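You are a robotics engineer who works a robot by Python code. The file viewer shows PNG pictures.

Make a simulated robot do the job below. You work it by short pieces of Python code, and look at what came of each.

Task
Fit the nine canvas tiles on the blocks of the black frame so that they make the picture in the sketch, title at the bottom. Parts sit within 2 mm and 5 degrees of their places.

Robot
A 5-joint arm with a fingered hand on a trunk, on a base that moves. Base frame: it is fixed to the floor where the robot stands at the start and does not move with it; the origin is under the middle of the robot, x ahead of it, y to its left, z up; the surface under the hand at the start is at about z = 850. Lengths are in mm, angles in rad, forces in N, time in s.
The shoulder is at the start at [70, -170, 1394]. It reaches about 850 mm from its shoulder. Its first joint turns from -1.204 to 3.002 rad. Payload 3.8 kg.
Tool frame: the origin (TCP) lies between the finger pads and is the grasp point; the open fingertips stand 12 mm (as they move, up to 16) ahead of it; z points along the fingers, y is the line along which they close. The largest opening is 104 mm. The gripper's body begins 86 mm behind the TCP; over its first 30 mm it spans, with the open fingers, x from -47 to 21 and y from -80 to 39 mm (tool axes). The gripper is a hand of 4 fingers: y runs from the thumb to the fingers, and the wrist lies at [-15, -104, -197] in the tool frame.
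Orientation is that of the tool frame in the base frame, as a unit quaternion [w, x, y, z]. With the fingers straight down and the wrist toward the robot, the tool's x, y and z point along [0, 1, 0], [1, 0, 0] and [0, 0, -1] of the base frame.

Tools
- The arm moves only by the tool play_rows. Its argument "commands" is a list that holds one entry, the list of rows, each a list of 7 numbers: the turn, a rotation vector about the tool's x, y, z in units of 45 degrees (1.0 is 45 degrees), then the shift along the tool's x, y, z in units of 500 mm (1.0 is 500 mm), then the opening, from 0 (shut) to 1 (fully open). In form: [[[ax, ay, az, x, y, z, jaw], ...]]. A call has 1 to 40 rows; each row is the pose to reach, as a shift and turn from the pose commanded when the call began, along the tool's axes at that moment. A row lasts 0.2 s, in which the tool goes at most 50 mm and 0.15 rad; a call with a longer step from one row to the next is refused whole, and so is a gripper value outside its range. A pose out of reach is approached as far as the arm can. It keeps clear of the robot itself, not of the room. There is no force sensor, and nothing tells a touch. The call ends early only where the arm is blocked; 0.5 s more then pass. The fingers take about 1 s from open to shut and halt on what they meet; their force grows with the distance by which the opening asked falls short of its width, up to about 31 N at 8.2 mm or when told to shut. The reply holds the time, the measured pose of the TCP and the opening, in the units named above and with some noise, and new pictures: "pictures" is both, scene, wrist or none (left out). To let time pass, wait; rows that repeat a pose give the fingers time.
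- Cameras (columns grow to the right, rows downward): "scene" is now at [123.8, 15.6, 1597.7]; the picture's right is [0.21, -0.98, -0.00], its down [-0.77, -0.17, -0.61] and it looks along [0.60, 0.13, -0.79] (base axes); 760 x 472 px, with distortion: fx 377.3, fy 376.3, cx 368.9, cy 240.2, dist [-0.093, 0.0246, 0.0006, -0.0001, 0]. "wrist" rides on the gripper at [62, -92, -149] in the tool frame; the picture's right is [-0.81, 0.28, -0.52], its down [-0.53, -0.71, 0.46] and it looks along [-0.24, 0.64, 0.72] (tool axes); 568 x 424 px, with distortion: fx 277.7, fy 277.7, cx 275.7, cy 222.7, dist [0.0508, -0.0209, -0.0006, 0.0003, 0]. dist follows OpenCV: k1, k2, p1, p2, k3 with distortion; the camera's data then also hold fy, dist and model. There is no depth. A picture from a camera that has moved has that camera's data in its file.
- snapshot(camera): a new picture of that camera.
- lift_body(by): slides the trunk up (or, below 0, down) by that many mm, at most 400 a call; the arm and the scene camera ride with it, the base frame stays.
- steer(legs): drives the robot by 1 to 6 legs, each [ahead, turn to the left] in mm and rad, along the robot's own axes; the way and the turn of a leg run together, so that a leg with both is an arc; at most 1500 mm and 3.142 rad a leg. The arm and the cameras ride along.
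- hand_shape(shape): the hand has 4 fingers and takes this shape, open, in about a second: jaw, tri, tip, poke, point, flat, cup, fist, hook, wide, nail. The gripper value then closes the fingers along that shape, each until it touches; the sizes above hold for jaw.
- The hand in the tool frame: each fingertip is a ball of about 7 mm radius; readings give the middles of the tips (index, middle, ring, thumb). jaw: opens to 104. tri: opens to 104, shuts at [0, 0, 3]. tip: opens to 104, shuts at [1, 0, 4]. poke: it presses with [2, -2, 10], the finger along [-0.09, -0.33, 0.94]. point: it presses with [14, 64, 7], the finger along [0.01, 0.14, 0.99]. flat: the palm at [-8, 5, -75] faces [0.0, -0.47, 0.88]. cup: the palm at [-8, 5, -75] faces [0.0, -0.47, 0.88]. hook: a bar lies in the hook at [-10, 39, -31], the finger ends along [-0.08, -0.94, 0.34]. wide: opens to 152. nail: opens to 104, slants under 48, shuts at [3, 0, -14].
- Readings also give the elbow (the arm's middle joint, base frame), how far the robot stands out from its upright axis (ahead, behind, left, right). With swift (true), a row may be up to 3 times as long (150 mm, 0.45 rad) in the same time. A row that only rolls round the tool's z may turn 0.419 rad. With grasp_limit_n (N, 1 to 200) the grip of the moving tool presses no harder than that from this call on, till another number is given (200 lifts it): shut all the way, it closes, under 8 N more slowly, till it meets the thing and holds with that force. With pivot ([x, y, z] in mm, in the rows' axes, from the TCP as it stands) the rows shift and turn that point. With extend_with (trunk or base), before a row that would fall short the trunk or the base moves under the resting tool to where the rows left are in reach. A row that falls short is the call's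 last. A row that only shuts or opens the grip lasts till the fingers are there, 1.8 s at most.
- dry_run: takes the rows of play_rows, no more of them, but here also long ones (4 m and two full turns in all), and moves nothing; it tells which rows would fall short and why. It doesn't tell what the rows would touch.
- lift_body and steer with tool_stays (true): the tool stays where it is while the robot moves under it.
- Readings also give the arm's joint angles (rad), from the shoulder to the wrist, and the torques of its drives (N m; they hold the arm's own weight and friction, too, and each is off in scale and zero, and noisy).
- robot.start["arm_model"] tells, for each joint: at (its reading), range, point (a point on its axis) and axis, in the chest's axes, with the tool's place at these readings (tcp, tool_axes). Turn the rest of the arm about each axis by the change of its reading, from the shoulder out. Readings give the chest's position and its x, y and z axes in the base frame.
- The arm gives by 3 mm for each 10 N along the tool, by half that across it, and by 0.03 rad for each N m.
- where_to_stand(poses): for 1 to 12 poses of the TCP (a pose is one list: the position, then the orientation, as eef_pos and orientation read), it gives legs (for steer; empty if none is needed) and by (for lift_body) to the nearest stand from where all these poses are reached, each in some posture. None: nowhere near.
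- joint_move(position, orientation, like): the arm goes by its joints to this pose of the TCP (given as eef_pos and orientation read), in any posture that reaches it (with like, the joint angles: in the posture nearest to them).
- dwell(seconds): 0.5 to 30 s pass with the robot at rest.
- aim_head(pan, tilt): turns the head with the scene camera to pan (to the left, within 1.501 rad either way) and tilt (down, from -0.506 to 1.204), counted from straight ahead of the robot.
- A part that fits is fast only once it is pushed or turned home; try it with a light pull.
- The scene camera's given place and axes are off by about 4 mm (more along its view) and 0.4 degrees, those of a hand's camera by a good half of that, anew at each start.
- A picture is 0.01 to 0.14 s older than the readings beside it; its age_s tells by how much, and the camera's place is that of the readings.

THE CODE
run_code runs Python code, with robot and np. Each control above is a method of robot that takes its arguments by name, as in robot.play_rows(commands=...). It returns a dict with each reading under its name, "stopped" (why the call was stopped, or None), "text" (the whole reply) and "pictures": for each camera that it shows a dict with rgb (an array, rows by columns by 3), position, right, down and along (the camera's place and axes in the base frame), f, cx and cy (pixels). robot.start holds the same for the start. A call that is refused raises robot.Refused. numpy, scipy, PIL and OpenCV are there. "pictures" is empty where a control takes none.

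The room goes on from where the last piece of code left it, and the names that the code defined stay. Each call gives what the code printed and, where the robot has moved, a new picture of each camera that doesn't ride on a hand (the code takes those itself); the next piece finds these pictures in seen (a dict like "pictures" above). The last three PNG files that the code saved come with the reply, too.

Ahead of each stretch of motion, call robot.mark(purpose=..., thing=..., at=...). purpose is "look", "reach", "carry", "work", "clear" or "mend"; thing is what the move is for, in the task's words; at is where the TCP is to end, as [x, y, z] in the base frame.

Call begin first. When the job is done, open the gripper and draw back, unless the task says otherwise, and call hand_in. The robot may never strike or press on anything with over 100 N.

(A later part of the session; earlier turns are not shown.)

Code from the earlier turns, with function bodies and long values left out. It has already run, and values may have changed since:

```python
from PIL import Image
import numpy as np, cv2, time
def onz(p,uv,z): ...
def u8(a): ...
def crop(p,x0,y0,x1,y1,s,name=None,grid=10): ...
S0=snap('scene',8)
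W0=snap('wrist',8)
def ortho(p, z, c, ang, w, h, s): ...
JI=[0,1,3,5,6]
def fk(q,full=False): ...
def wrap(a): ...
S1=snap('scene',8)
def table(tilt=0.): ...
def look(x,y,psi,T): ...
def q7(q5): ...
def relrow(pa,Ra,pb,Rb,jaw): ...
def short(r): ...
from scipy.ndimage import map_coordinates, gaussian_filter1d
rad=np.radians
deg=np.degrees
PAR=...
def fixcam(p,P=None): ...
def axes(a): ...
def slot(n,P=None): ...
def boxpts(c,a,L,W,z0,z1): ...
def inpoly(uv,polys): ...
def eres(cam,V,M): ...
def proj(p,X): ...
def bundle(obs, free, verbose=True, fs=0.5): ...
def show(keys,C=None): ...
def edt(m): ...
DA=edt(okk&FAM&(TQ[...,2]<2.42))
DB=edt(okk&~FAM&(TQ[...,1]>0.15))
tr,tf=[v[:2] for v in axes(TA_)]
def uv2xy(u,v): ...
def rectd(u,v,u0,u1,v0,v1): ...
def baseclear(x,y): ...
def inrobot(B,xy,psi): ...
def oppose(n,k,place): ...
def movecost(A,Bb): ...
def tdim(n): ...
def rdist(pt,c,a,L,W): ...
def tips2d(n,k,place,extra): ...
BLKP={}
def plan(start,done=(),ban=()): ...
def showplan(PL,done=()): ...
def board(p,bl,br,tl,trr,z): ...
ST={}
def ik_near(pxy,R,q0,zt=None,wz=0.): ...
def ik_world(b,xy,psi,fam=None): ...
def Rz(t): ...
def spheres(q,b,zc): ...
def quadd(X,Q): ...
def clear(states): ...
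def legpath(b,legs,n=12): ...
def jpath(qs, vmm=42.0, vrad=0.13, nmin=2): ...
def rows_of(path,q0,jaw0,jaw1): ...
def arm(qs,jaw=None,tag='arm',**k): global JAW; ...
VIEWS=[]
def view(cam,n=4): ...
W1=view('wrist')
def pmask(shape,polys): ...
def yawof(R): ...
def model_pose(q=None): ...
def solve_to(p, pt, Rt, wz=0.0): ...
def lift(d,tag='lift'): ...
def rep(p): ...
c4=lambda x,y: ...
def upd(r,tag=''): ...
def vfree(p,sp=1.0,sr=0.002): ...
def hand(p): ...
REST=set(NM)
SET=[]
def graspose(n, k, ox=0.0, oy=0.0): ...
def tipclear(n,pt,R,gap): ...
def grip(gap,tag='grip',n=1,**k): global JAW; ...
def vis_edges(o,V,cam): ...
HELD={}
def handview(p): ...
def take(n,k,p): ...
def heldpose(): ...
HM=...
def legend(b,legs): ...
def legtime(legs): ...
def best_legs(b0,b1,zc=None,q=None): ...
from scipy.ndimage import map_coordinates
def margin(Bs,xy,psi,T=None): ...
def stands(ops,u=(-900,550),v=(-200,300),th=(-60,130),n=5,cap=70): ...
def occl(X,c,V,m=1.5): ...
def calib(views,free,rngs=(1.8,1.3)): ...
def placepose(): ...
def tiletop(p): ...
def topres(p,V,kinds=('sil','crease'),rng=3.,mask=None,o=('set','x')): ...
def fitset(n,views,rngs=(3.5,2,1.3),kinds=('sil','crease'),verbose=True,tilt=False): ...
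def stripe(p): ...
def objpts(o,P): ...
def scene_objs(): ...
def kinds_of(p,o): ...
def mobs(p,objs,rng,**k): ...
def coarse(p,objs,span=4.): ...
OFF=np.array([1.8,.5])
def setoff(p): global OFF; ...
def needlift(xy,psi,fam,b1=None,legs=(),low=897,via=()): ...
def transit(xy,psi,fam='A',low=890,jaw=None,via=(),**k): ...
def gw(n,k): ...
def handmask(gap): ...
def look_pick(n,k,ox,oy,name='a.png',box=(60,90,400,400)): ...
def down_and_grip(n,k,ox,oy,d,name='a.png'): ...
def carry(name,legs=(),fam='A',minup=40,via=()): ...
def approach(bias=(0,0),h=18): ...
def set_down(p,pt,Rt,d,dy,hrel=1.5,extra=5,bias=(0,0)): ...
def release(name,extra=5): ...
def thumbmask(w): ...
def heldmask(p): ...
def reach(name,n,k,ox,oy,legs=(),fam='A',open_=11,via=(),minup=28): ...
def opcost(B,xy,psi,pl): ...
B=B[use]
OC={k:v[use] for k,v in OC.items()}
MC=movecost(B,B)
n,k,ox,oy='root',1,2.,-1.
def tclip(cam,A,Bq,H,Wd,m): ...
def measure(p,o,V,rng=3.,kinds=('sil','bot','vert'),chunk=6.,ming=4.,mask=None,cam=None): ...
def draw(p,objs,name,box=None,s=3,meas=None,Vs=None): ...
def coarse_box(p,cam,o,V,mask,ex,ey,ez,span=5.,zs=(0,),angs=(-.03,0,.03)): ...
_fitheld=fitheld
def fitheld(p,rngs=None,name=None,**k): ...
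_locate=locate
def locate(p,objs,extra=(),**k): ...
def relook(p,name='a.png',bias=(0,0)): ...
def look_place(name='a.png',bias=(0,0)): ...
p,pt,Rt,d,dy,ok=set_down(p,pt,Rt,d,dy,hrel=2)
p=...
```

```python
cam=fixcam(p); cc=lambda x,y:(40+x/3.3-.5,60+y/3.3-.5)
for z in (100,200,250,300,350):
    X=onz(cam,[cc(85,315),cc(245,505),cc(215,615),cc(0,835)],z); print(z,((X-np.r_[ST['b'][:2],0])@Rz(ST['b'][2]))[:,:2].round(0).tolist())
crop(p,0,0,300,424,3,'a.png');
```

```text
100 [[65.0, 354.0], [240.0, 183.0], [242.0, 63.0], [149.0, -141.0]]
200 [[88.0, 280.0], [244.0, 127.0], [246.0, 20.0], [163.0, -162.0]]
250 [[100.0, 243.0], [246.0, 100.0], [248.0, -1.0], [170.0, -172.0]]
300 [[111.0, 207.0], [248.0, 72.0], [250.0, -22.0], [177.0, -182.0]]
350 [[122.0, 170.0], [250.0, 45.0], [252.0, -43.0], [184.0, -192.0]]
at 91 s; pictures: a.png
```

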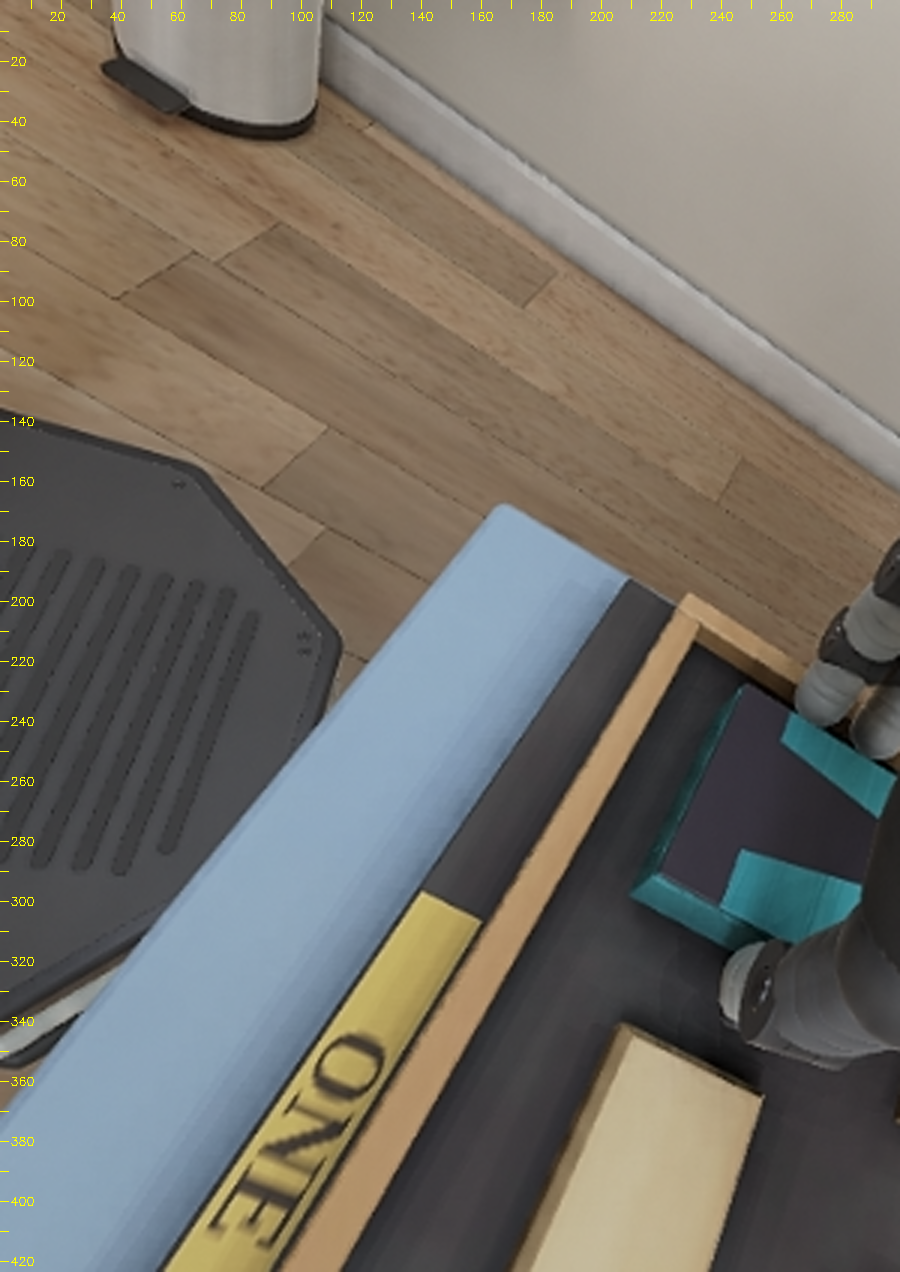

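```python
def baseclear(x,y):
    u=x*tr[0]+y*tr[1]; v=x*tf[0]+y*tf[1]
    return np.minimum.reduce([rectd(u,v,-510,68,367,990)-290,rectd(u,v,10,56,400,445)-340,rectd(u,v,-465,-420,400,445)-340,rectd(u,v,68,2000,635,990)-330])
def replan(ban=(),wide=3):
    global B,OC,MC
    U,V,TH=np.meshgrid(np.arange(-900,551,50.),np.arange(-170,311,40.),np.arange(-62,141,6.),indexing='ij')
    B=np.c_[uv2xy(U.ravel(),V.ravel()),rad(TH.ravel())]; B=B[baseclear(B[:,0],B[:,1])>=0]; B=np.vstack([ST['b'],B])
    OC={(n,k,pl):opcost(B,*oppose(n,k,pl),pl) for n in REST for k in range(4) for pl in(0,1)}
    use=np.any([np.isfinite(v) for v in OC.values()],0); use[0]=True; B=B[use]; OC={k:v[use] for k,v in OC.items()}; MC=movecost(B,B)
    for n in REST:
        for k in range(4):
            th,fi=tips2d(n,k,0,4); BLKP[n,k]=[m for m in REST if m!=n and min(rdist(t,(PAR[m+'.x'],PAR[m+'.y']),PAR[m+'.a'],*tdim(m)) for t in th+fi[:2])<9.5]
    PL=plan(ST['b'],done=SET,ban=ban); showplan(PL,SET); return PL
PL=replan()
PL2=plan(ST['b'],done=SET,ban=[(n,k) for n in('birds','reeds','hearts') for k in(1,3)]); showplan(PL2,SET)
```

```text
cost 59.8874434879702
mount  k1 nb[[], []]
     pick  u,v,th=(-550,70,16) in robot (170,-819,-48) A28 B0 z-396
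     place u,v,th=(-350,-170,22) in robot (437,-549,44) A43 B0 z-297
hearts k0 nb[[], []]
     pick  u,v,th=(-350,-170,22) in robot (262,-636,48) A28 B0 z-363
     place u,v,th=(-750,190,-14) in robot (363,-372,-10) A62 B0 z-408
reeds  k2 nb[[], []]
     pick  u,v,th=(-750,190,-14) in robot (459,-464,-4) A80 B0 z-378
     place u,v,th=(-50,30,52) in robot (430,-325,104) A35 B0 z-294
birds  k1 nb[['mount'], []]
     pick  u,v,th=(-50,30,52) in robot (357,-612,-173) A0 B25 z-441
     place u,v,th=(-50,30,52) in robot (421,-394,14) A146 B0 z-387
trunk  k1 nb[['birds'], []]
     pick  u,v,th=(100,-10,46) in robot (412,-334,111) A28 B0 z-327
     place u,v,th=(100,-10,70) in robot (530,-555,-4) A67 B0 z-311
cost 60.99920349910937
mount  k1 nb[[], []]
     pick  u,v,th=(-550,70,16) in robot (170,-819,-48) A28 B0 z-396
     place u,v,th=(-350,-170,22) in robot (437,-549,44) A43 B0 z-297
hearts k0 nb[[], []]
     pick  u,v,th=(-350,-170,22) in robot (262,-636,48) A28 B0 z-363
     place u,v,th=(-750,190,-14) in robot (363,-372,-10) A62 B0 z-408
birds  k2 nb[['cloud'], []]
     pick  u,v,th=(-750,190,-14) in robot (457,-597,-17) A57 B0 z-362
     place u,v,th=(50,30,64) in robot (430,-465,92) A35 B0 z-304
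trunk  k1 nb[['birds'], []]
     pick  u,v,th=(100,30,46) in robot (396,-297,111) A43 B0 z-319
     place u,v,th=(100,30,64) in robot (582,-457,2) A43 B0 z-264
reeds  k2 nb[['birds'], []]
     pick  u,v,th=(100,30,64) in robot (502,-635,-82) A0 B45 z-476
     place u,v,th=(100,30,76) in robot (409,-491,80) A45 B0 z-316
at 91 s; pictures: none, as the robot has not moved
```

```python
def one_leg(ops,fam='A',cap=45,b0=None,dmax=700,tmax=1.8,top=4):
    b0=ST['b'] if b0 is None else b0; D,T=np.meshgrid(np.arange(-dmax,dmax+1,10.),np.arange(-tmax,tmax+.001,.02),indexing='ij'); D=D.ravel(); T=T.ravel()
    def end(f): ch=D*f*np.sinc(T*f/2/np.pi); return np.c_[b0[0]+ch*np.cos(b0[2]+T*f/2),b0[1]+ch*np.sin(b0[2]+T*f/2),b0[2]+T*f]
    ok=np.all([baseclear(*end(f)[:,:2].T)>=min(0,baseclear(b0[0],b0[1])-1) for f in(.25,.5,.75,1)],0); E=end(1)
    Ms=np.array([margin(E,*o[:2],DA if (o[2] if len(o)>2 else fam)=='A' else DB) for o in ops]); m=np.where(ok,Ms.min(0),0)
    c=np.hypot(D/250,T/.55)-0.25*np.minimum(m,cap); o=np.argsort(c)[:top]
    for i in o: print(f'  leg ({D[i]:.0f},{T[i]:.2f}) -> u,v,th=({E[i,:2]@tr:.0f},{E[i,:2]@tf:.0f},{deg(E[i,2]):.0f}) margins',Ms[:,i].round(0))
    return [(float(D[o[0]]),round(float(T[o[0]]),3))],E[o[0]]
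n,k,ox,oy='mount',1,2.,-1.
pt,Rt=graspose(n,k,ox,oy); op=(pt[:2],yawof(Rt))
legs,b1=one_leg([op]); bs=stands([op],cap=45,u=(-700,-300))
for b in (b1,bs):
    q=ik_world(b,*op,'A'); print(q[JI].round(2),fk(q)[0].round(0),clear([(q,b,868-fk(q)[0][2])]))
print('place+hearts'); one_leg([oppose('mount',1,1),oppose('hearts',0,0)],b0=b1); one_leg([oppose('mount',1,1)],b0=b1)
b_=ST['b'].copy(); ST['b']=b1; stands([oppose('mount',1,1),oppose('hearts',0,0)],cap=40); ST['b']=b_
```

```text
leg (60,0.06) -> u,v,th=(-612,93,1) margins [22.]
  leg (60,0.04) -> u,v,th=(-612,93,0) margins [20.]
  leg (60,0.10) -> u,v,th=(-613,92,4) margins [20.]
  leg (50,0.00) -> u,v,th=(-607,84,-2) margins [19.]
  u,v,th=(-565,70,14) margins [32.] 8.8
  u,v,th=(-565,70,18) margins [31.] 8.9
  u,v,th=(-550,70,14) margins [35.] 9.7
  u,v,th=(-505,55,16) margins [31.] 9.7
  u,v,th=(-550,70,12) margins [31.] 9.7
[-1.07  1.73  0.58  0.65  2.23] [ 326. -800. -290.] {'sketch': np.float64(38.0), 'box': np.float64(60.0), 'low': np.float64(846.0), 'base': 1.0}
[-1.05  1.49  0.57  0.55  2.17] [ 189. -826. -357.] {'sketch': np.float64(38.0), 'box': np.float64(60.0), 'low': np.float64(846.0), 'base': 5.0}
place+hearts
  leg (-130,-0.18) -> u,v,th=(-573,-31,-9) margins [15. 12.]
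  leg (-160,-0.08) -> u,v,th=(-556,-57,-3) margins [30. 12.]
  leg (-90,-0.28) -> u,v,th=(-589,6,-15) margins [12. 13.]
  leg (-110,-0.24) -> u,v,th=(-582,-13,-12) margins [12. 12.]
  leg (-60,-0.14) -> u,v,th=(-593,36,-7) margins [46.]
  leg (-70,-0.12) -> u,v,th=(-589,27,-6) margins [47.]
  leg (-80,-0.10) -> u,v,th=(-585,18,-4) margins [48.]
  leg (-90,-0.06) -> u,v,th=(-580,9,-2) margins [45.]
  u,v,th=(-345,-185,24) margins [39. 37.] 5.1
  u,v,th=(-330,-185,24) margins [39. 41.] 5.1
  u,v,th=(-315,-185,26) margins [44. 41.] 5.2
  u,v,th=(-330,-185,26) margins [45. 36.] 5.3
  u,v,th=(-285,-185,28) margins [49. 45.] 5.3
at 91 s; pictures: none, as the robot has not moved
```

```python
for legs in ([],[(30,0)],[(40,0.03)],[(60,.06)]):
    b=legend(ST['b'],legs); q=ik_world(b,op[0]+OFF,op[1],'A'); print(legs,float(baseclear(b[0],b[1])).__round__(0),None if q is None else (q[JI].round(3),fk(q)[0].round(0)))
    if q is not None:
        Z=[fk(ik_near(fk(q)[0][:2]+dd,fk(q)[1],q)[0])[0][2]-fk(q)[0][2] for dd in np.array([[3,0],[0,3.]])]; print('   slope',np.round(Z,1)/3)
for b1 in (np.r_[uv2xy(-330.,-185.),rad(25)],): print(best_legs(legend(ST['b'],[(60,.06)]),b1,q=ik_world(legend(ST['b'],[(60,.06)]),*op,'A'),zc=1230))
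```

```text
[] 44.0 None
[(30, 0)] 21.0 (array([-1.097,  1.892,  0.542,  0.707,  2.339]), array([ 405., -775., -245.]))
   slope [ 1.73333333 -3.16666667]
[(40, 0.03)] 14.0 (array([-1.086,  1.824,  0.562,  0.677,  2.295]), array([ 371., -787., -265.]))
   slope [ 1.33333333 -2.8       ]
[(60, 0.06)] 1.0 (array([-1.066,  1.732,  0.588,  0.641,  2.226]), array([ 327., -798., -293.]))
   slope [ 1.         -2.43333333]
([[-300.0, 0.68], [-103.9, -0.267]], {'sketch': np.float64(28.0), 'box': np.float64(86.0), 'low': np.float64(918.0), 'base': 1.0})
at 91 s; pictures: none, as the robot has not moved
```

```python
OFF=np.array([1.2,0.])
p,pt,Rt,d,good,dy=reach('canvas tile with the mountain',n,k,ox,oy,legs=[(55,.06)],open_=13)
```

```text
[lift] t=92.7 stop=None eef=[607.7, 254.1, 940.2] yaw=66.2 gap=53.8 chest=[249.7, 536.5, 1297.4] th=-2.1 tq=[9.33 7.37 0.53 0.39 0.09]
[steer] t=94.1 stop=None eef=[680.6, 277.9, 939.3] yaw=69.6 gap=53.8 chest=[307.9, 535.3, 1297.0] th=1.4 tq=[9.33 6.53 0.21 0.41 0.07]
  transit [-1.07  1.73  0.58  0.65  2.23] TZ -291.0 margin [22.] {'sketch': 47.0, 'box': 112.0, 'low': 898.0, 'base': 0.0}
[arm 16] t=97.6 stop=None eef=[652.3, -254.7, 1005.1] yaw=-32.1 gap=61.6 chest=[305.3, 536.1, 1297.4] th=1.4 tq=[ 5.61  9.32 -4.75 -0.3   0.01]
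  locate n=39 med=0.08 coarse=[ 2.4 -1.6  1.6] v42.0=1.58, v42.1=-0.40, v42.2=-0.03, v42.3=0.00, v42.4=-0.12, v42.5=-0.05, mount.x=657.35, mount.y=-254.45, mount.a=-121.65
hand [ 653.39 -255.38 1004.9 ] yaw -32.09 tilt [0.37 0.2 ] | model-hand [-1.6  0.9  1.3] eef-hand [-1.1  0.7  0.2]
  tile edges 27/28 moved [ 3.24 -1.51] to go tool xy [0.9  3.88] z -137.45 yaw 0.44
at 98 s; pictures: scene, a.png
```

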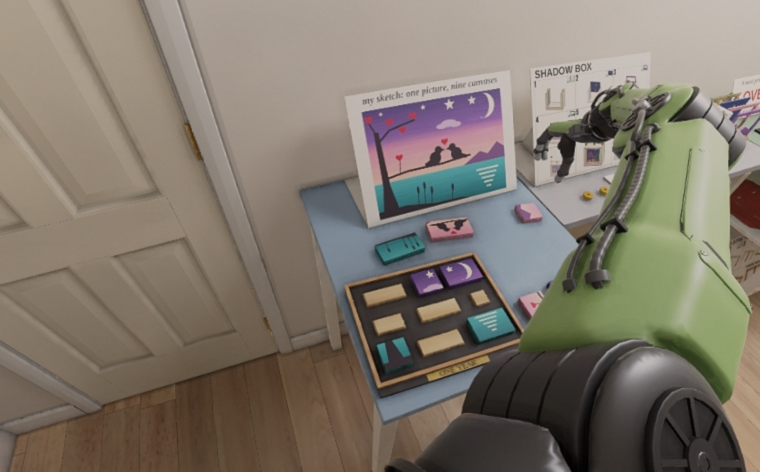

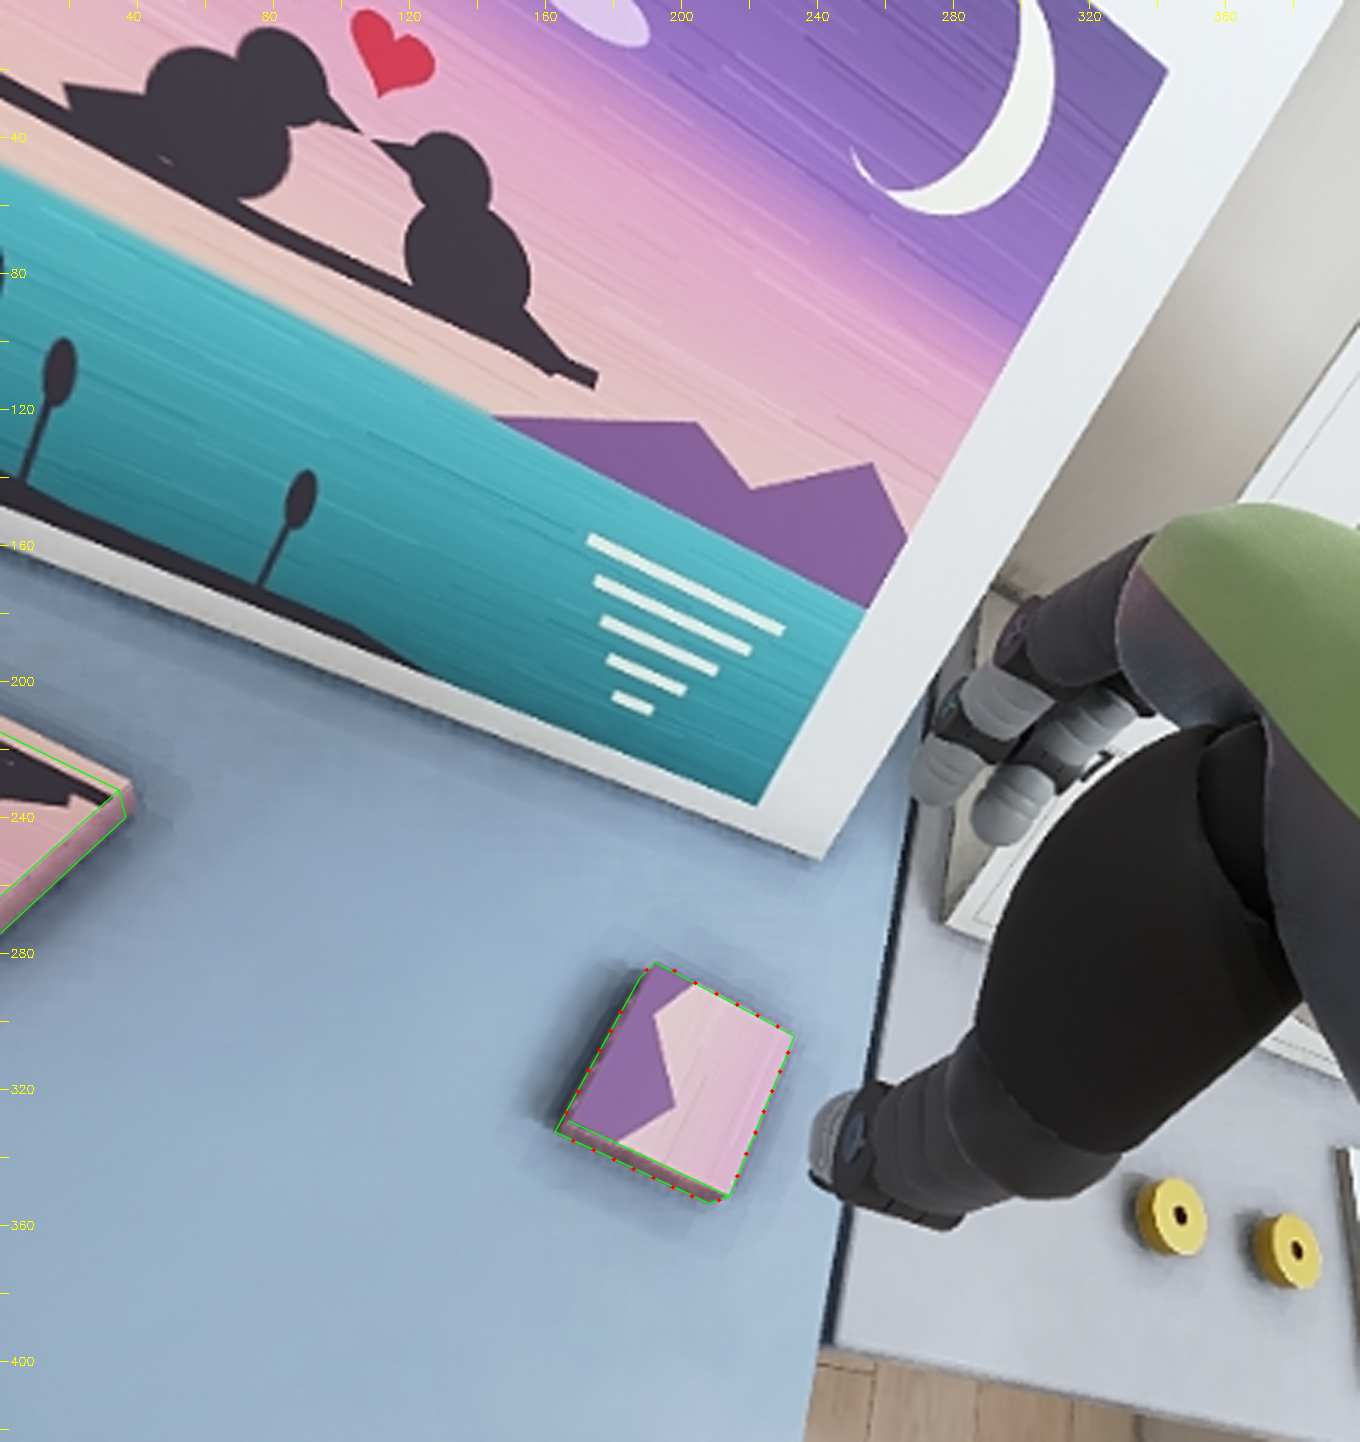

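```python
PAR['mount.x']-=3.24; PAR['mount.y']+=1.51
locate(p,scene_objs()); rep(p); pt,Rt=graspose(n,k,ox,oy); pt[2]=PAR['zt']+PAR['T']-.7; ph,Rh=hand(p); d=pt-ph; print((Rh.T@np.r_[d[:2],0])[:2].round(2))
draw(p,scene_objs(),'b.png',(0,180,300,424),s=4)
lift(d[2]+32)
p,pt,Rt,d,good,dy=look_pick(n,k,ox,oy,box=(0,60,400,424))
```

```text
locate n=42 med=0.11 coarse=[-0.8  0.8 -0.8] v42.0=-0.88, v42.1=0.84, v42.2=0.68, v42.3=0.09, v42.4=0.03, v42.5=-0.03
hand [ 650.56 -253.9  1005.35] yaw -32.08 tilt [0.22 0.29] | model-hand [ 1.2 -0.6  0.8] eef-hand [ 1.7 -0.8 -0.2]
[0.71 3.51]
[lift] t=99.4 stop=None eef=[651.0, -253.8, 901.0] yaw=-32.0 gap=61.6 chest=[303.9, 536.8, 1193.0] th=1.4 tq=[ 5.37  8.9  -4.4  -0.54  0.01]
  locate n=28 med=0.05 coarse=[-0.  -1.6  0.8] v43.0=0.05, v43.1=0.12, v43.2=0.15, v43.3=-0.00, v43.4=-0.00, v43.5=0.00, mount.x=653.71, mount.y=-254.05, mount.a=-121.87
hand [ 650.12 -254.17  899.73] yaw -32.01 tilt [0.11 0.06] | model-hand [0.2 0.9 0.7] eef-hand [0.9 0.4 1.3]
  tile edges 27/27 moved [-0.4  -1.12] to go tool xy [0.   3.98] z -32.28 yaw 0.14
at 99 s; pictures: scene, b.png, a.png
```

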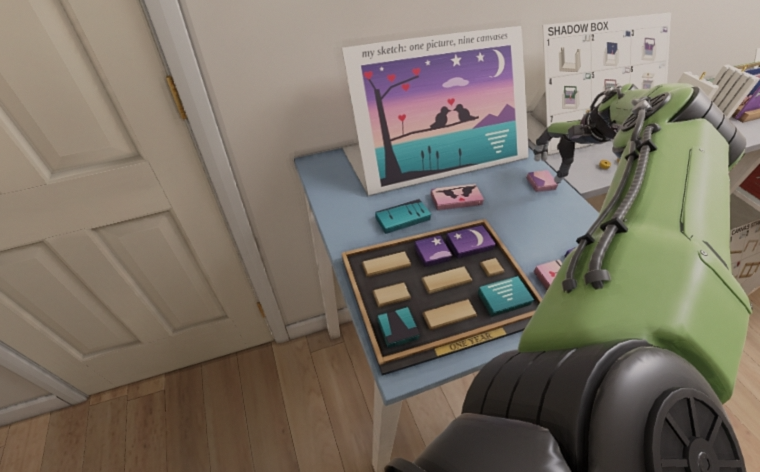

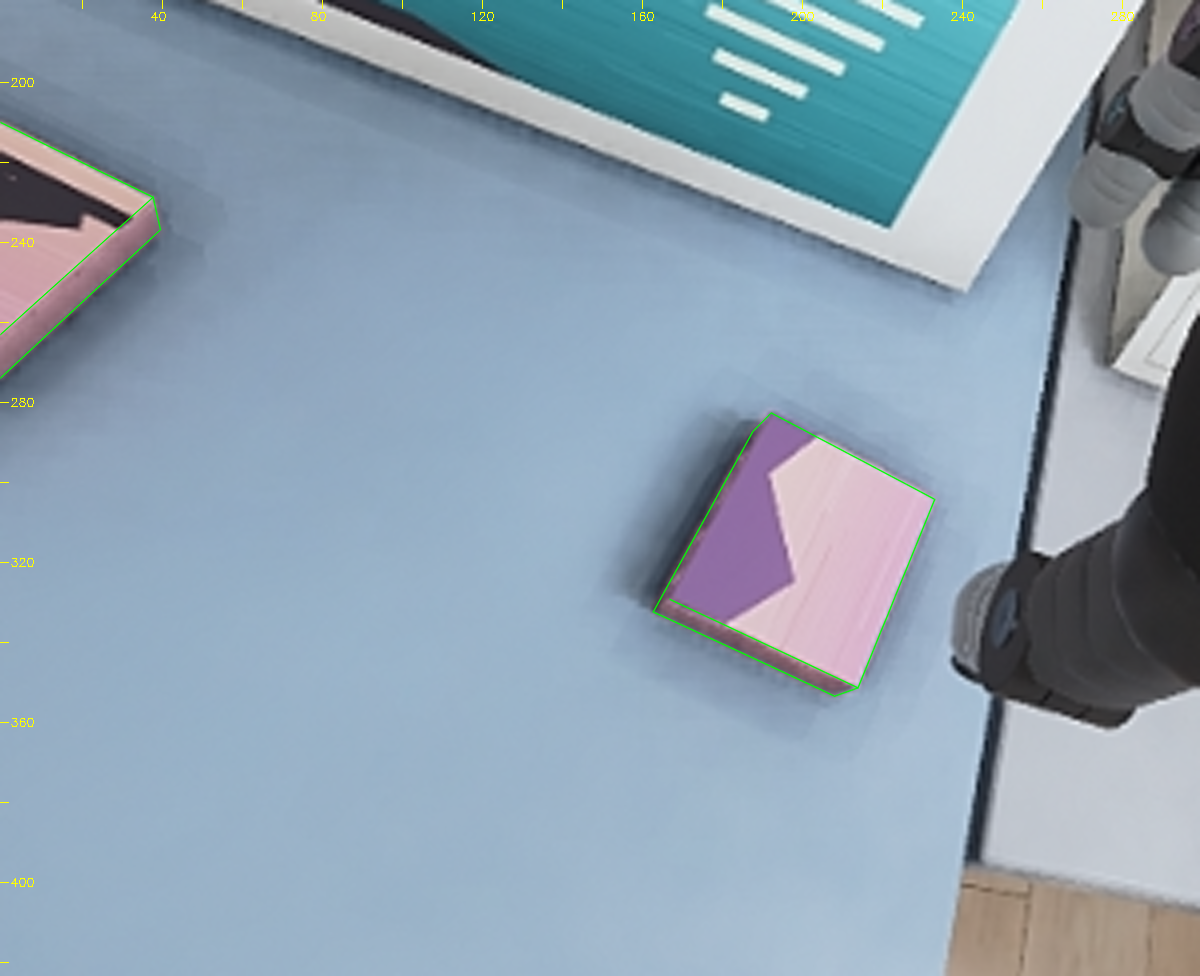

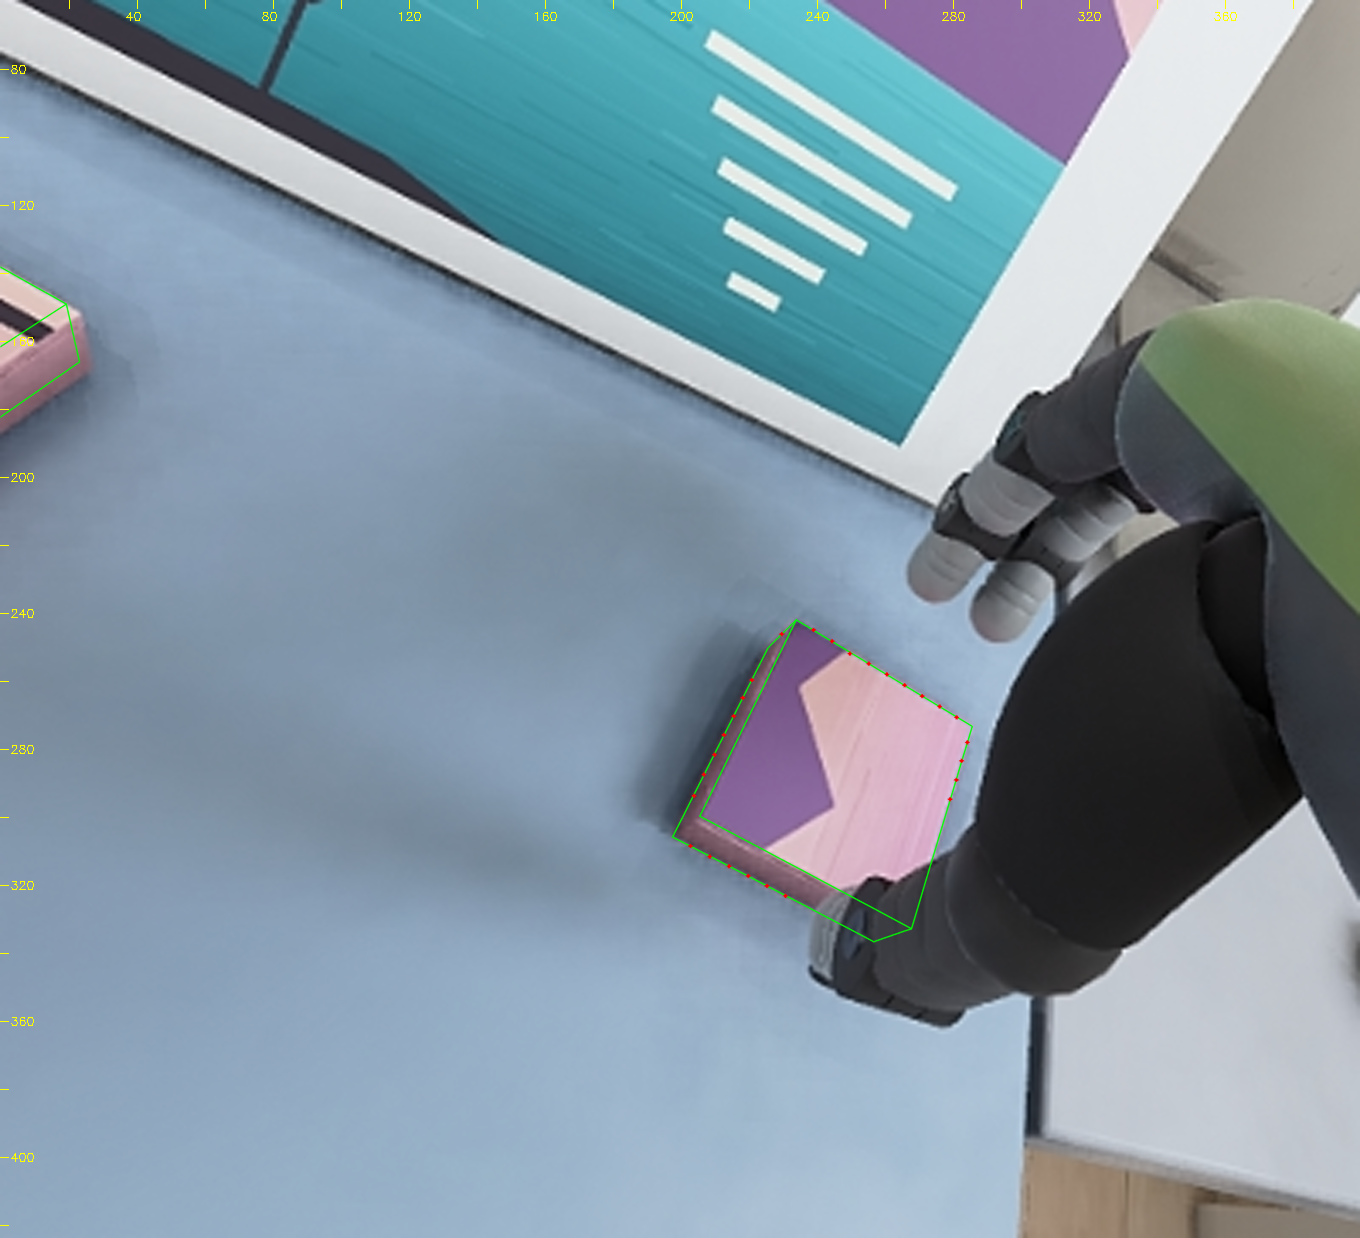

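```python
def recentre(p,pt,Rt,d):
    q,e,z=solve_to(p,pt,Rt); print('  resid',round(e,2),'dz',round(z-hand(p)[0][2],1)); arm([q],nmin=2)
    return look_pick(n,k,ox,oy)
p,pt,Rt,d,good,dy=recentre(p,pt,Rt,d)
assert abs((Rt.T@d)[1])<2.5
p=down_and_grip(n,k,ox,oy,d)
if p:
    p2=view('wrist'); fitheld(p2,name='b.png')
    pt,Rt=placepose(); bs=stands([(pt[:2],yawof(Rt)),oppose('hearts',0,0)],cap=42,v=(-260,300))
    print(best_legs(ST['b'],bs,zc=ST['pc'][2]+60))
```

```text
resid 0.0 dz 9.4
[arm 2] t=100.2 stop=None eef=[655.5, -256.1, 907.7] yaw=-32.0 gap=61.6 chest=[304.3, 536.4, 1192.9] th=1.4 tq=[ 4.67  9.48 -4.66 -0.34  0.12]
  locate n=31 med=0.09 coarse=[ 0.8 -0.  -0. ] v44.0=0.92, v44.1=-0.06, v44.2=-0.61, v44.3=0.04, v44.4=-0.04, v44.5=-0.01, mount.x=654.40, mount.y=-252.55, mount.a=-121.75
hand [ 654.25 -255.05  907.91] yaw -32.01 tilt [0.21 0.14] | model-hand [ 0.6 -0.7  1.1] eef-hand [ 1.3 -1.  -0.2]
  tile edges 27/27 moved [0.69 1.5 ] to go tool xy [ 0.21 -0.19] z -40.46 yaw 0.27
[lift] t=101.3 stop=None eef=[654.3, -257.0, 869.8] yaw=-32.0 gap=61.6 chest=[303.9, 536.3, 1151.6] th=1.4 tq=[ 5.56  8.97 -4.36 -0.5   0.01]
  locate n=20 med=0.07 coarse=[-0.  -0.  -0.8] v45.0=0.12, v45.1=0.15, v45.2=-0.39, v45.3=0.02, v45.4=0.00, v45.5=0.01, mount.x=653.03, mount.y=-252.83, mount.a=-121.71
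hand [ 652.61 -255.21  867.87] yaw -32.05 tilt [ 0.18 -0.07] | model-hand [ 1.7 -1.   0.6] eef-hand [ 1.7 -1.8  1.9]
  tile edges 17/17 moved [-1.38 -0.28] to go tool xy [0.25 0.1 ] z -0.42 yaw 0.34
[grip] t=102.6 stop=None eef=[654.3, -257.1, 869.3] yaw=-32.0 gap=42.7 chest=[304.1, 536.0, 1151.5] th=1.4 tq=[ 5.35  9.07 -4.77 -0.41  0.  ]
   tips [[8.5, 28.8, 4.2], [-9.3, 29.4, 4.2], [-24.7, -6.6, -59.8], [-0.8, -30.6, 2.7]]
  held n=53 med=0.10 out=0 p=[ 2.1   0.01 -0.35] rot=[-0.18 -0.31 -0.4 ]
  u,v,th=(-345,-185,24) margins [38. 37.] 5.1
  u,v,th=(-315,-185,26) margins [44. 41.] 5.1
  u,v,th=(-330,-185,24) margins [38. 41.] 5.2
  u,v,th=(-300,-185,28) margins [49. 42.] 5.2
  u,v,th=(-270,-185,30) margins [53. 47.] 5.3
([[-300.0, 0.64], [-87.9, -0.246]], {'sketch': np.float64(31.0), 'box': np.float64(80.0), 'low': np.float64(906.0), 'base': 3.0})
at 103 s; pictures: scene, a.png, b.png
```

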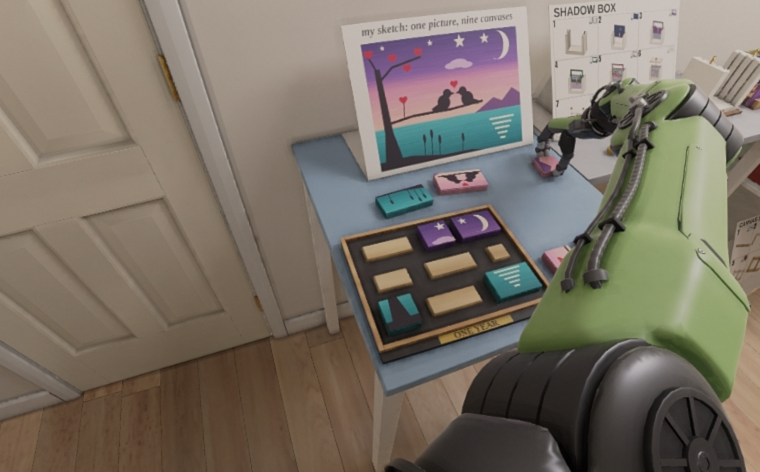

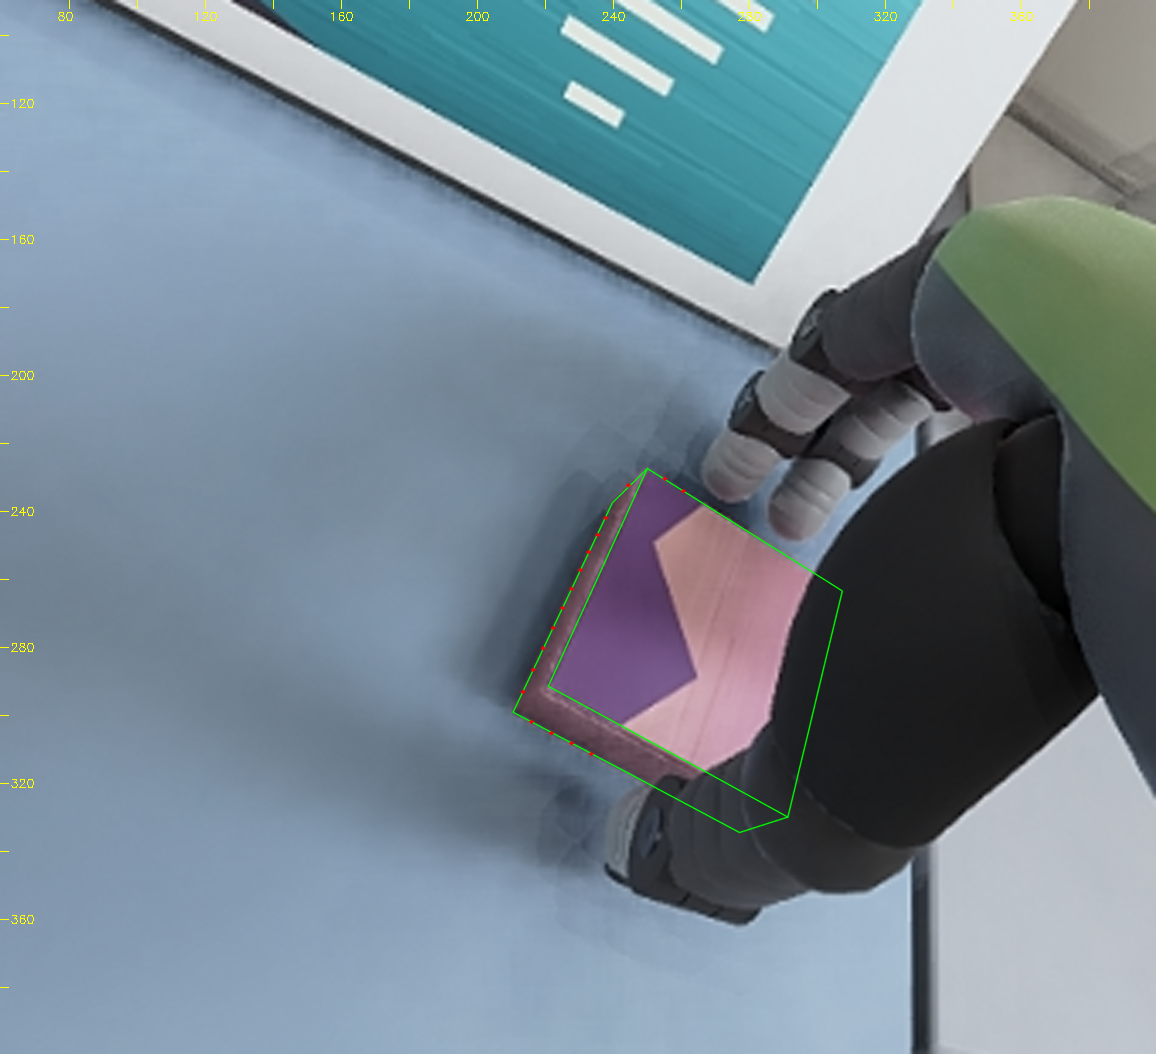

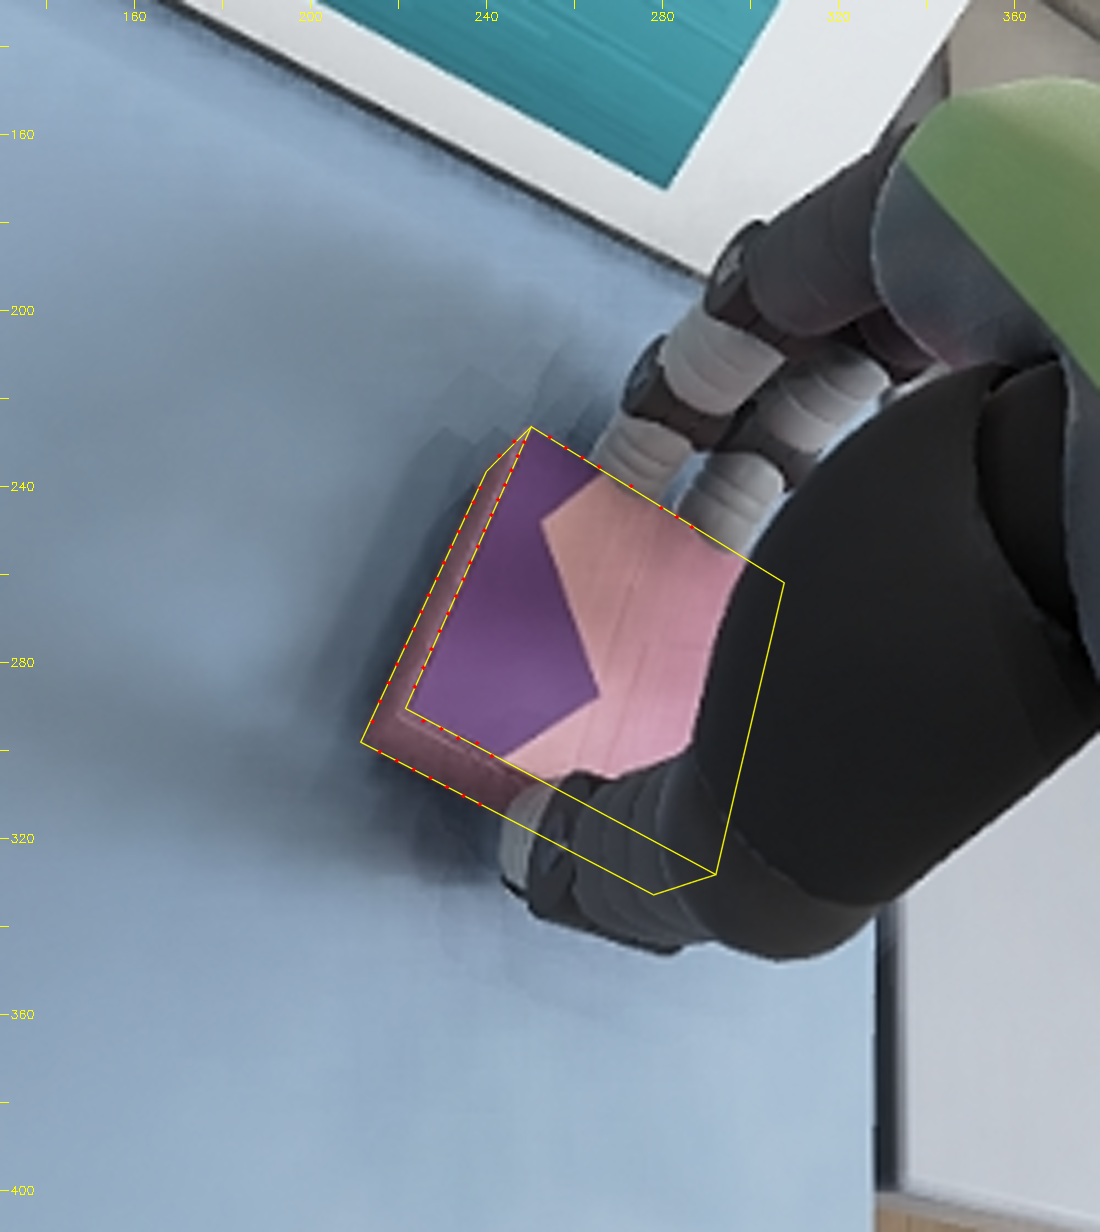

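```python
print('furniture foot seen earlier',onz(fixcam(W1),[(2,24),(100,23),(185,22)],0).round(0).tolist())
Image.fromarray(u8(ortho(fixcam(W1),0,(-100,500),0,2400,2400,.4))).save('a.png')
def best_legs(b0,b1,zc=None,q=None,sk=25):
    dx,dy=b1[:2]-b0[:2]; dt=wrap(b1[2]-b0[2]); C=[]
    for t1 in np.arange(-2.2,2.21,.02):
      for d1 in np.arange(-1000,1001,20.):
        m=legend(b0,[(d1,t1)]); e=b1[:2]-m[:2]; t2=wrap(b1[2]-m[2]); ch=e@[np.cos(m[2]+t2/2),np.sin(m[2]+t2/2)]
        if abs(e@[-np.sin(m[2]+t2/2),np.cos(m[2]+t2/2)])<3: C.append([l for l in [(d1,t1),(ch/np.sinc(t2/2/np.pi),t2)] if abs(l[0])>3 or abs(l[1])>.01])
    al=wrap(2*(np.arctan2(dy,dx)-b0[2]))/2; dd=np.array([dx,dy])@[np.cos(b0[2]+al),np.sin(b0[2]+al)]; C.append([(0,al),(dd,0),(0,dt-al)])
    C.sort(key=legtime)
    for L in C:
        P=np.array(legpath(b0,L))
        if baseclear(P[:,0],P[:,1]).min()<min(-5,baseclear(b0[0],b0[1])-3): continue
        c=clear([(ST['q'] if q is None else q,b,ST['pc'][2] if zc is None else zc) for b in P])
        if c['sketch']>sk and c['box']>sk: return [[round(float(a),1),round(float(t),3)] for a,t in L],{k_:float(v) for k_,v in c.items()},round(legtime(L),1),(P[:,:2]@tf).min().round(0)
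bs=np.r_[uv2xy(-310.,-185.),rad(26.5)]
for sk in (25,42,50): print(best_legs(ST['b'],bs,zc=ST['pc'][2]+70,sk=sk))
```

```text
furniture foot seen earlier [[-525.0, 928.0, 0.0], [-354.0, 1355.0, 0.0], [-126.0, 1949.0, 0.0]]
([[-360.0, 0.8], [-57.3, -0.362]], {'sketch': 30.0, 'box': 84.0, 'low': 916.0, 'base': 3.0}, np.float64(4.7), np.float64(-186.0))
([[-440.0, 0.88], [20.2, -0.442]], {'sketch': 45.0, 'box': 84.0, 'low': 916.0, 'base': 3.0}, np.float64(5.2), np.float64(-197.0))
([[-480.0, 0.92], [58.9, -0.482]], {'sketch': 51.0, 'box': 84.0, 'low': 916.0, 'base': 3.0}, np.float64(5.5), np.float64(-215.0))
at 103 s; pictures: a.png
```

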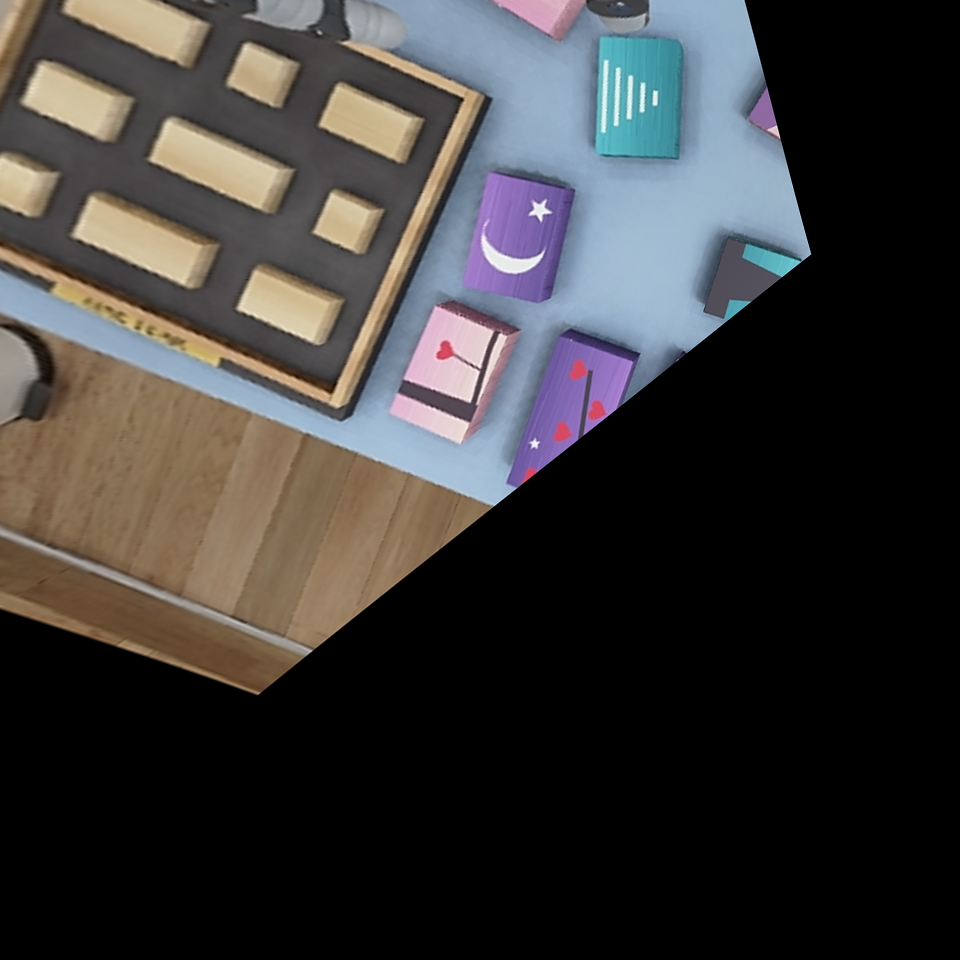

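```python
def floorcov(p,s=.25):
    cam=fixcam(p); u=np.arange(-1300,900,1/s); v=np.arange(600,-900,-1/s); U,V=np.meshgrid(u,v); X=np.dstack([uv2xy(U,V),0*U])
    Y=(X-cam['position'])@np.array([cam['right'],cam['down'],cam['along']]).T; uv=proj(cam,X).astype(np.float32); H,Wd=p['rgb'].shape[:2]
    ok=(Y[...,2]>50)&((Y[...,0]**2+Y[...,1]**2)<2.1*Y[...,2]**2)&(uv.min(-1)>0)&(uv[...,0]<Wd-1)&(uv[...,1]<H-1)
    im=cv2.remap(p['rgb'].astype(np.float32),uv[...,0],uv[...,1],cv2.INTER_LINEAR); r,g,b=np.moveaxis(im,-1,0)
    wood=ok&(r>g*1.08)&(g>b*1.12)&(r<g*1.5)&(r>55)&(r<200); return im,wood
acc=None
for pv in [S0,S1,W0]+VIEWS:
    im,w=floorcov(pv)
    if acc is None: acc=np.zeros_like(im)
    acc[w]=im[w]
im=u8(cv2.resize(acc,None,fx=2,fy=2)); f=lambda u,v:(int((u+1300)/2),int((600-v)/2))
for (u,v),col in [((0,0),(0,255,0)),((-610,90),(0,255,0)),((-310,-185),(255,0,0)),((-750,190),(255,255,0)),((100,30),(255,255,0))]: cv2.circle(im,f(u,v),147,col,1)
cv2.rectangle(im,f(-510,367),f(68,600),(0,150,255),2); Image.fromarray(im).save('a.png')
```

```text
at 103 s; pictures: a.png
```

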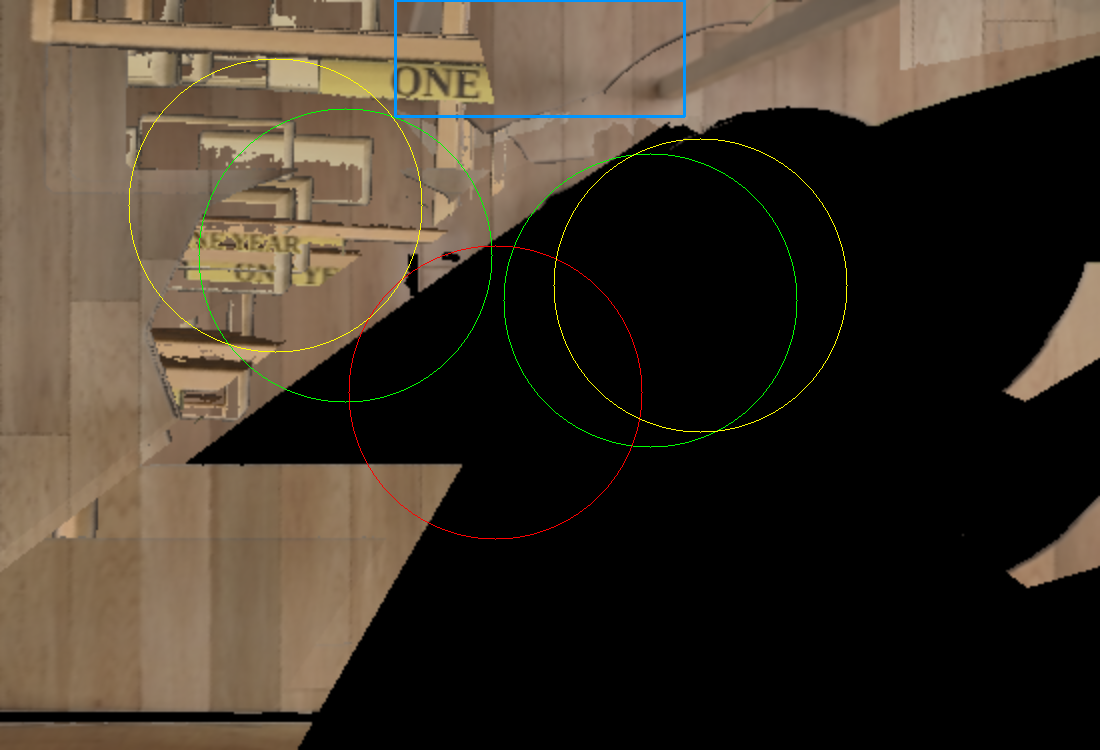

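```python
OFF=np.array([1.2,0.])
carry('canvas tile with the mountain',[(-440,.88),(20,-.44)],minup=70)
p,pt,Rt,d,dy,ok=approach(h=22); print(ok)
```

```text
[lift] t=104.0 stop=None eef=[655.4, -256.4, 941.3] yaw=-31.8 gap=45.7 chest=[305.5, 535.6, 1225.3] th=1.4 tq=[ 5.32  9.7  -5.16 -0.29  0.07]
[steer] t=108.1 stop=None eef=[602.4, -201.5, 941.3] yaw=-5.8 gap=45.7 chest=[-58.5, 357.6, 1224.2] th=27.3 tq=[ 4.53  9.31 -4.77 -0.51  0.02]
  transit [-0.91  1.88  1.05  0.92  1.35] TZ -309.0 margin [47.] {'sketch': 127.0, 'box': 167.0, 'low': 889.0, 'base': 254.0}
[lift] t=108.9 stop=None eef=[602.1, -202.3, 946.9] yaw=-5.8 gap=45.7 chest=[-59.9, 358.5, 1229.5] th=27.3 tq=[ 5.14  9.8  -5.14 -0.36  0.07]
[arm 12] t=111.8 stop=None eef=[581.8, 41.8, 918.5] yaw=65.3 gap=45.9 chest=[-58.8, 358.1, 1230.5] th=27.3 tq=[ 7.82  9.99 -2.82  0.1   0.09]
  held n=54 med=0.08 out=1 p=[ 1.82 -0.17 -0.41] rot=[-0.1   0.34 -0.13]
  locate n=453 med=0.11 coarse=[-0.  -0.   0.8] v47.0=-0.47, v47.1=-0.45, v47.2=0.64, v47.3=-0.00, v47.4=-0.15, v47.5=-0.02
hand [579.88  41.99 918.58] yaw 65.32 tilt [ 0.09 -0.21] | model-hand [1.6 0.1 0.8] eef-hand [ 1.9 -0.2 -0.1]
  to go tool xy [-1.14  0.49] z -40.85 yaw 0.26
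[lift] t=112.8 stop=None eef=[581.0, 40.8, 900.7] yaw=65.2 gap=45.9 chest=[-58.0, 359.0, 1213.2] th=27.3 tq=[ 7.81  9.66 -2.9   0.07  0.  ]
  held n=56 med=0.08 out=2 p=[ 1.8  -0.2  -0.33] rot=[ 0.07  0.3  -0.09]
  locate n=468 med=0.13 coarse=[ 0.8 -0.8  0.8] v48.0=0.70, v48.1=-0.55, v48.2=0.74, v48.3=-0.04, v48.4=-0.10, v48.5=-0.04
hand [579.43  41.7  900.5 ] yaw 65.1 tilt [ 0.15 -0.29] | model-hand [2.1 0.9 0.1] eef-hand [ 1.6 -0.9  0.2]
  to go tool xy [-1.4   1.02] z -22.69 yaw 0.52
True
at 113 s; pictures: scene, a.png
```

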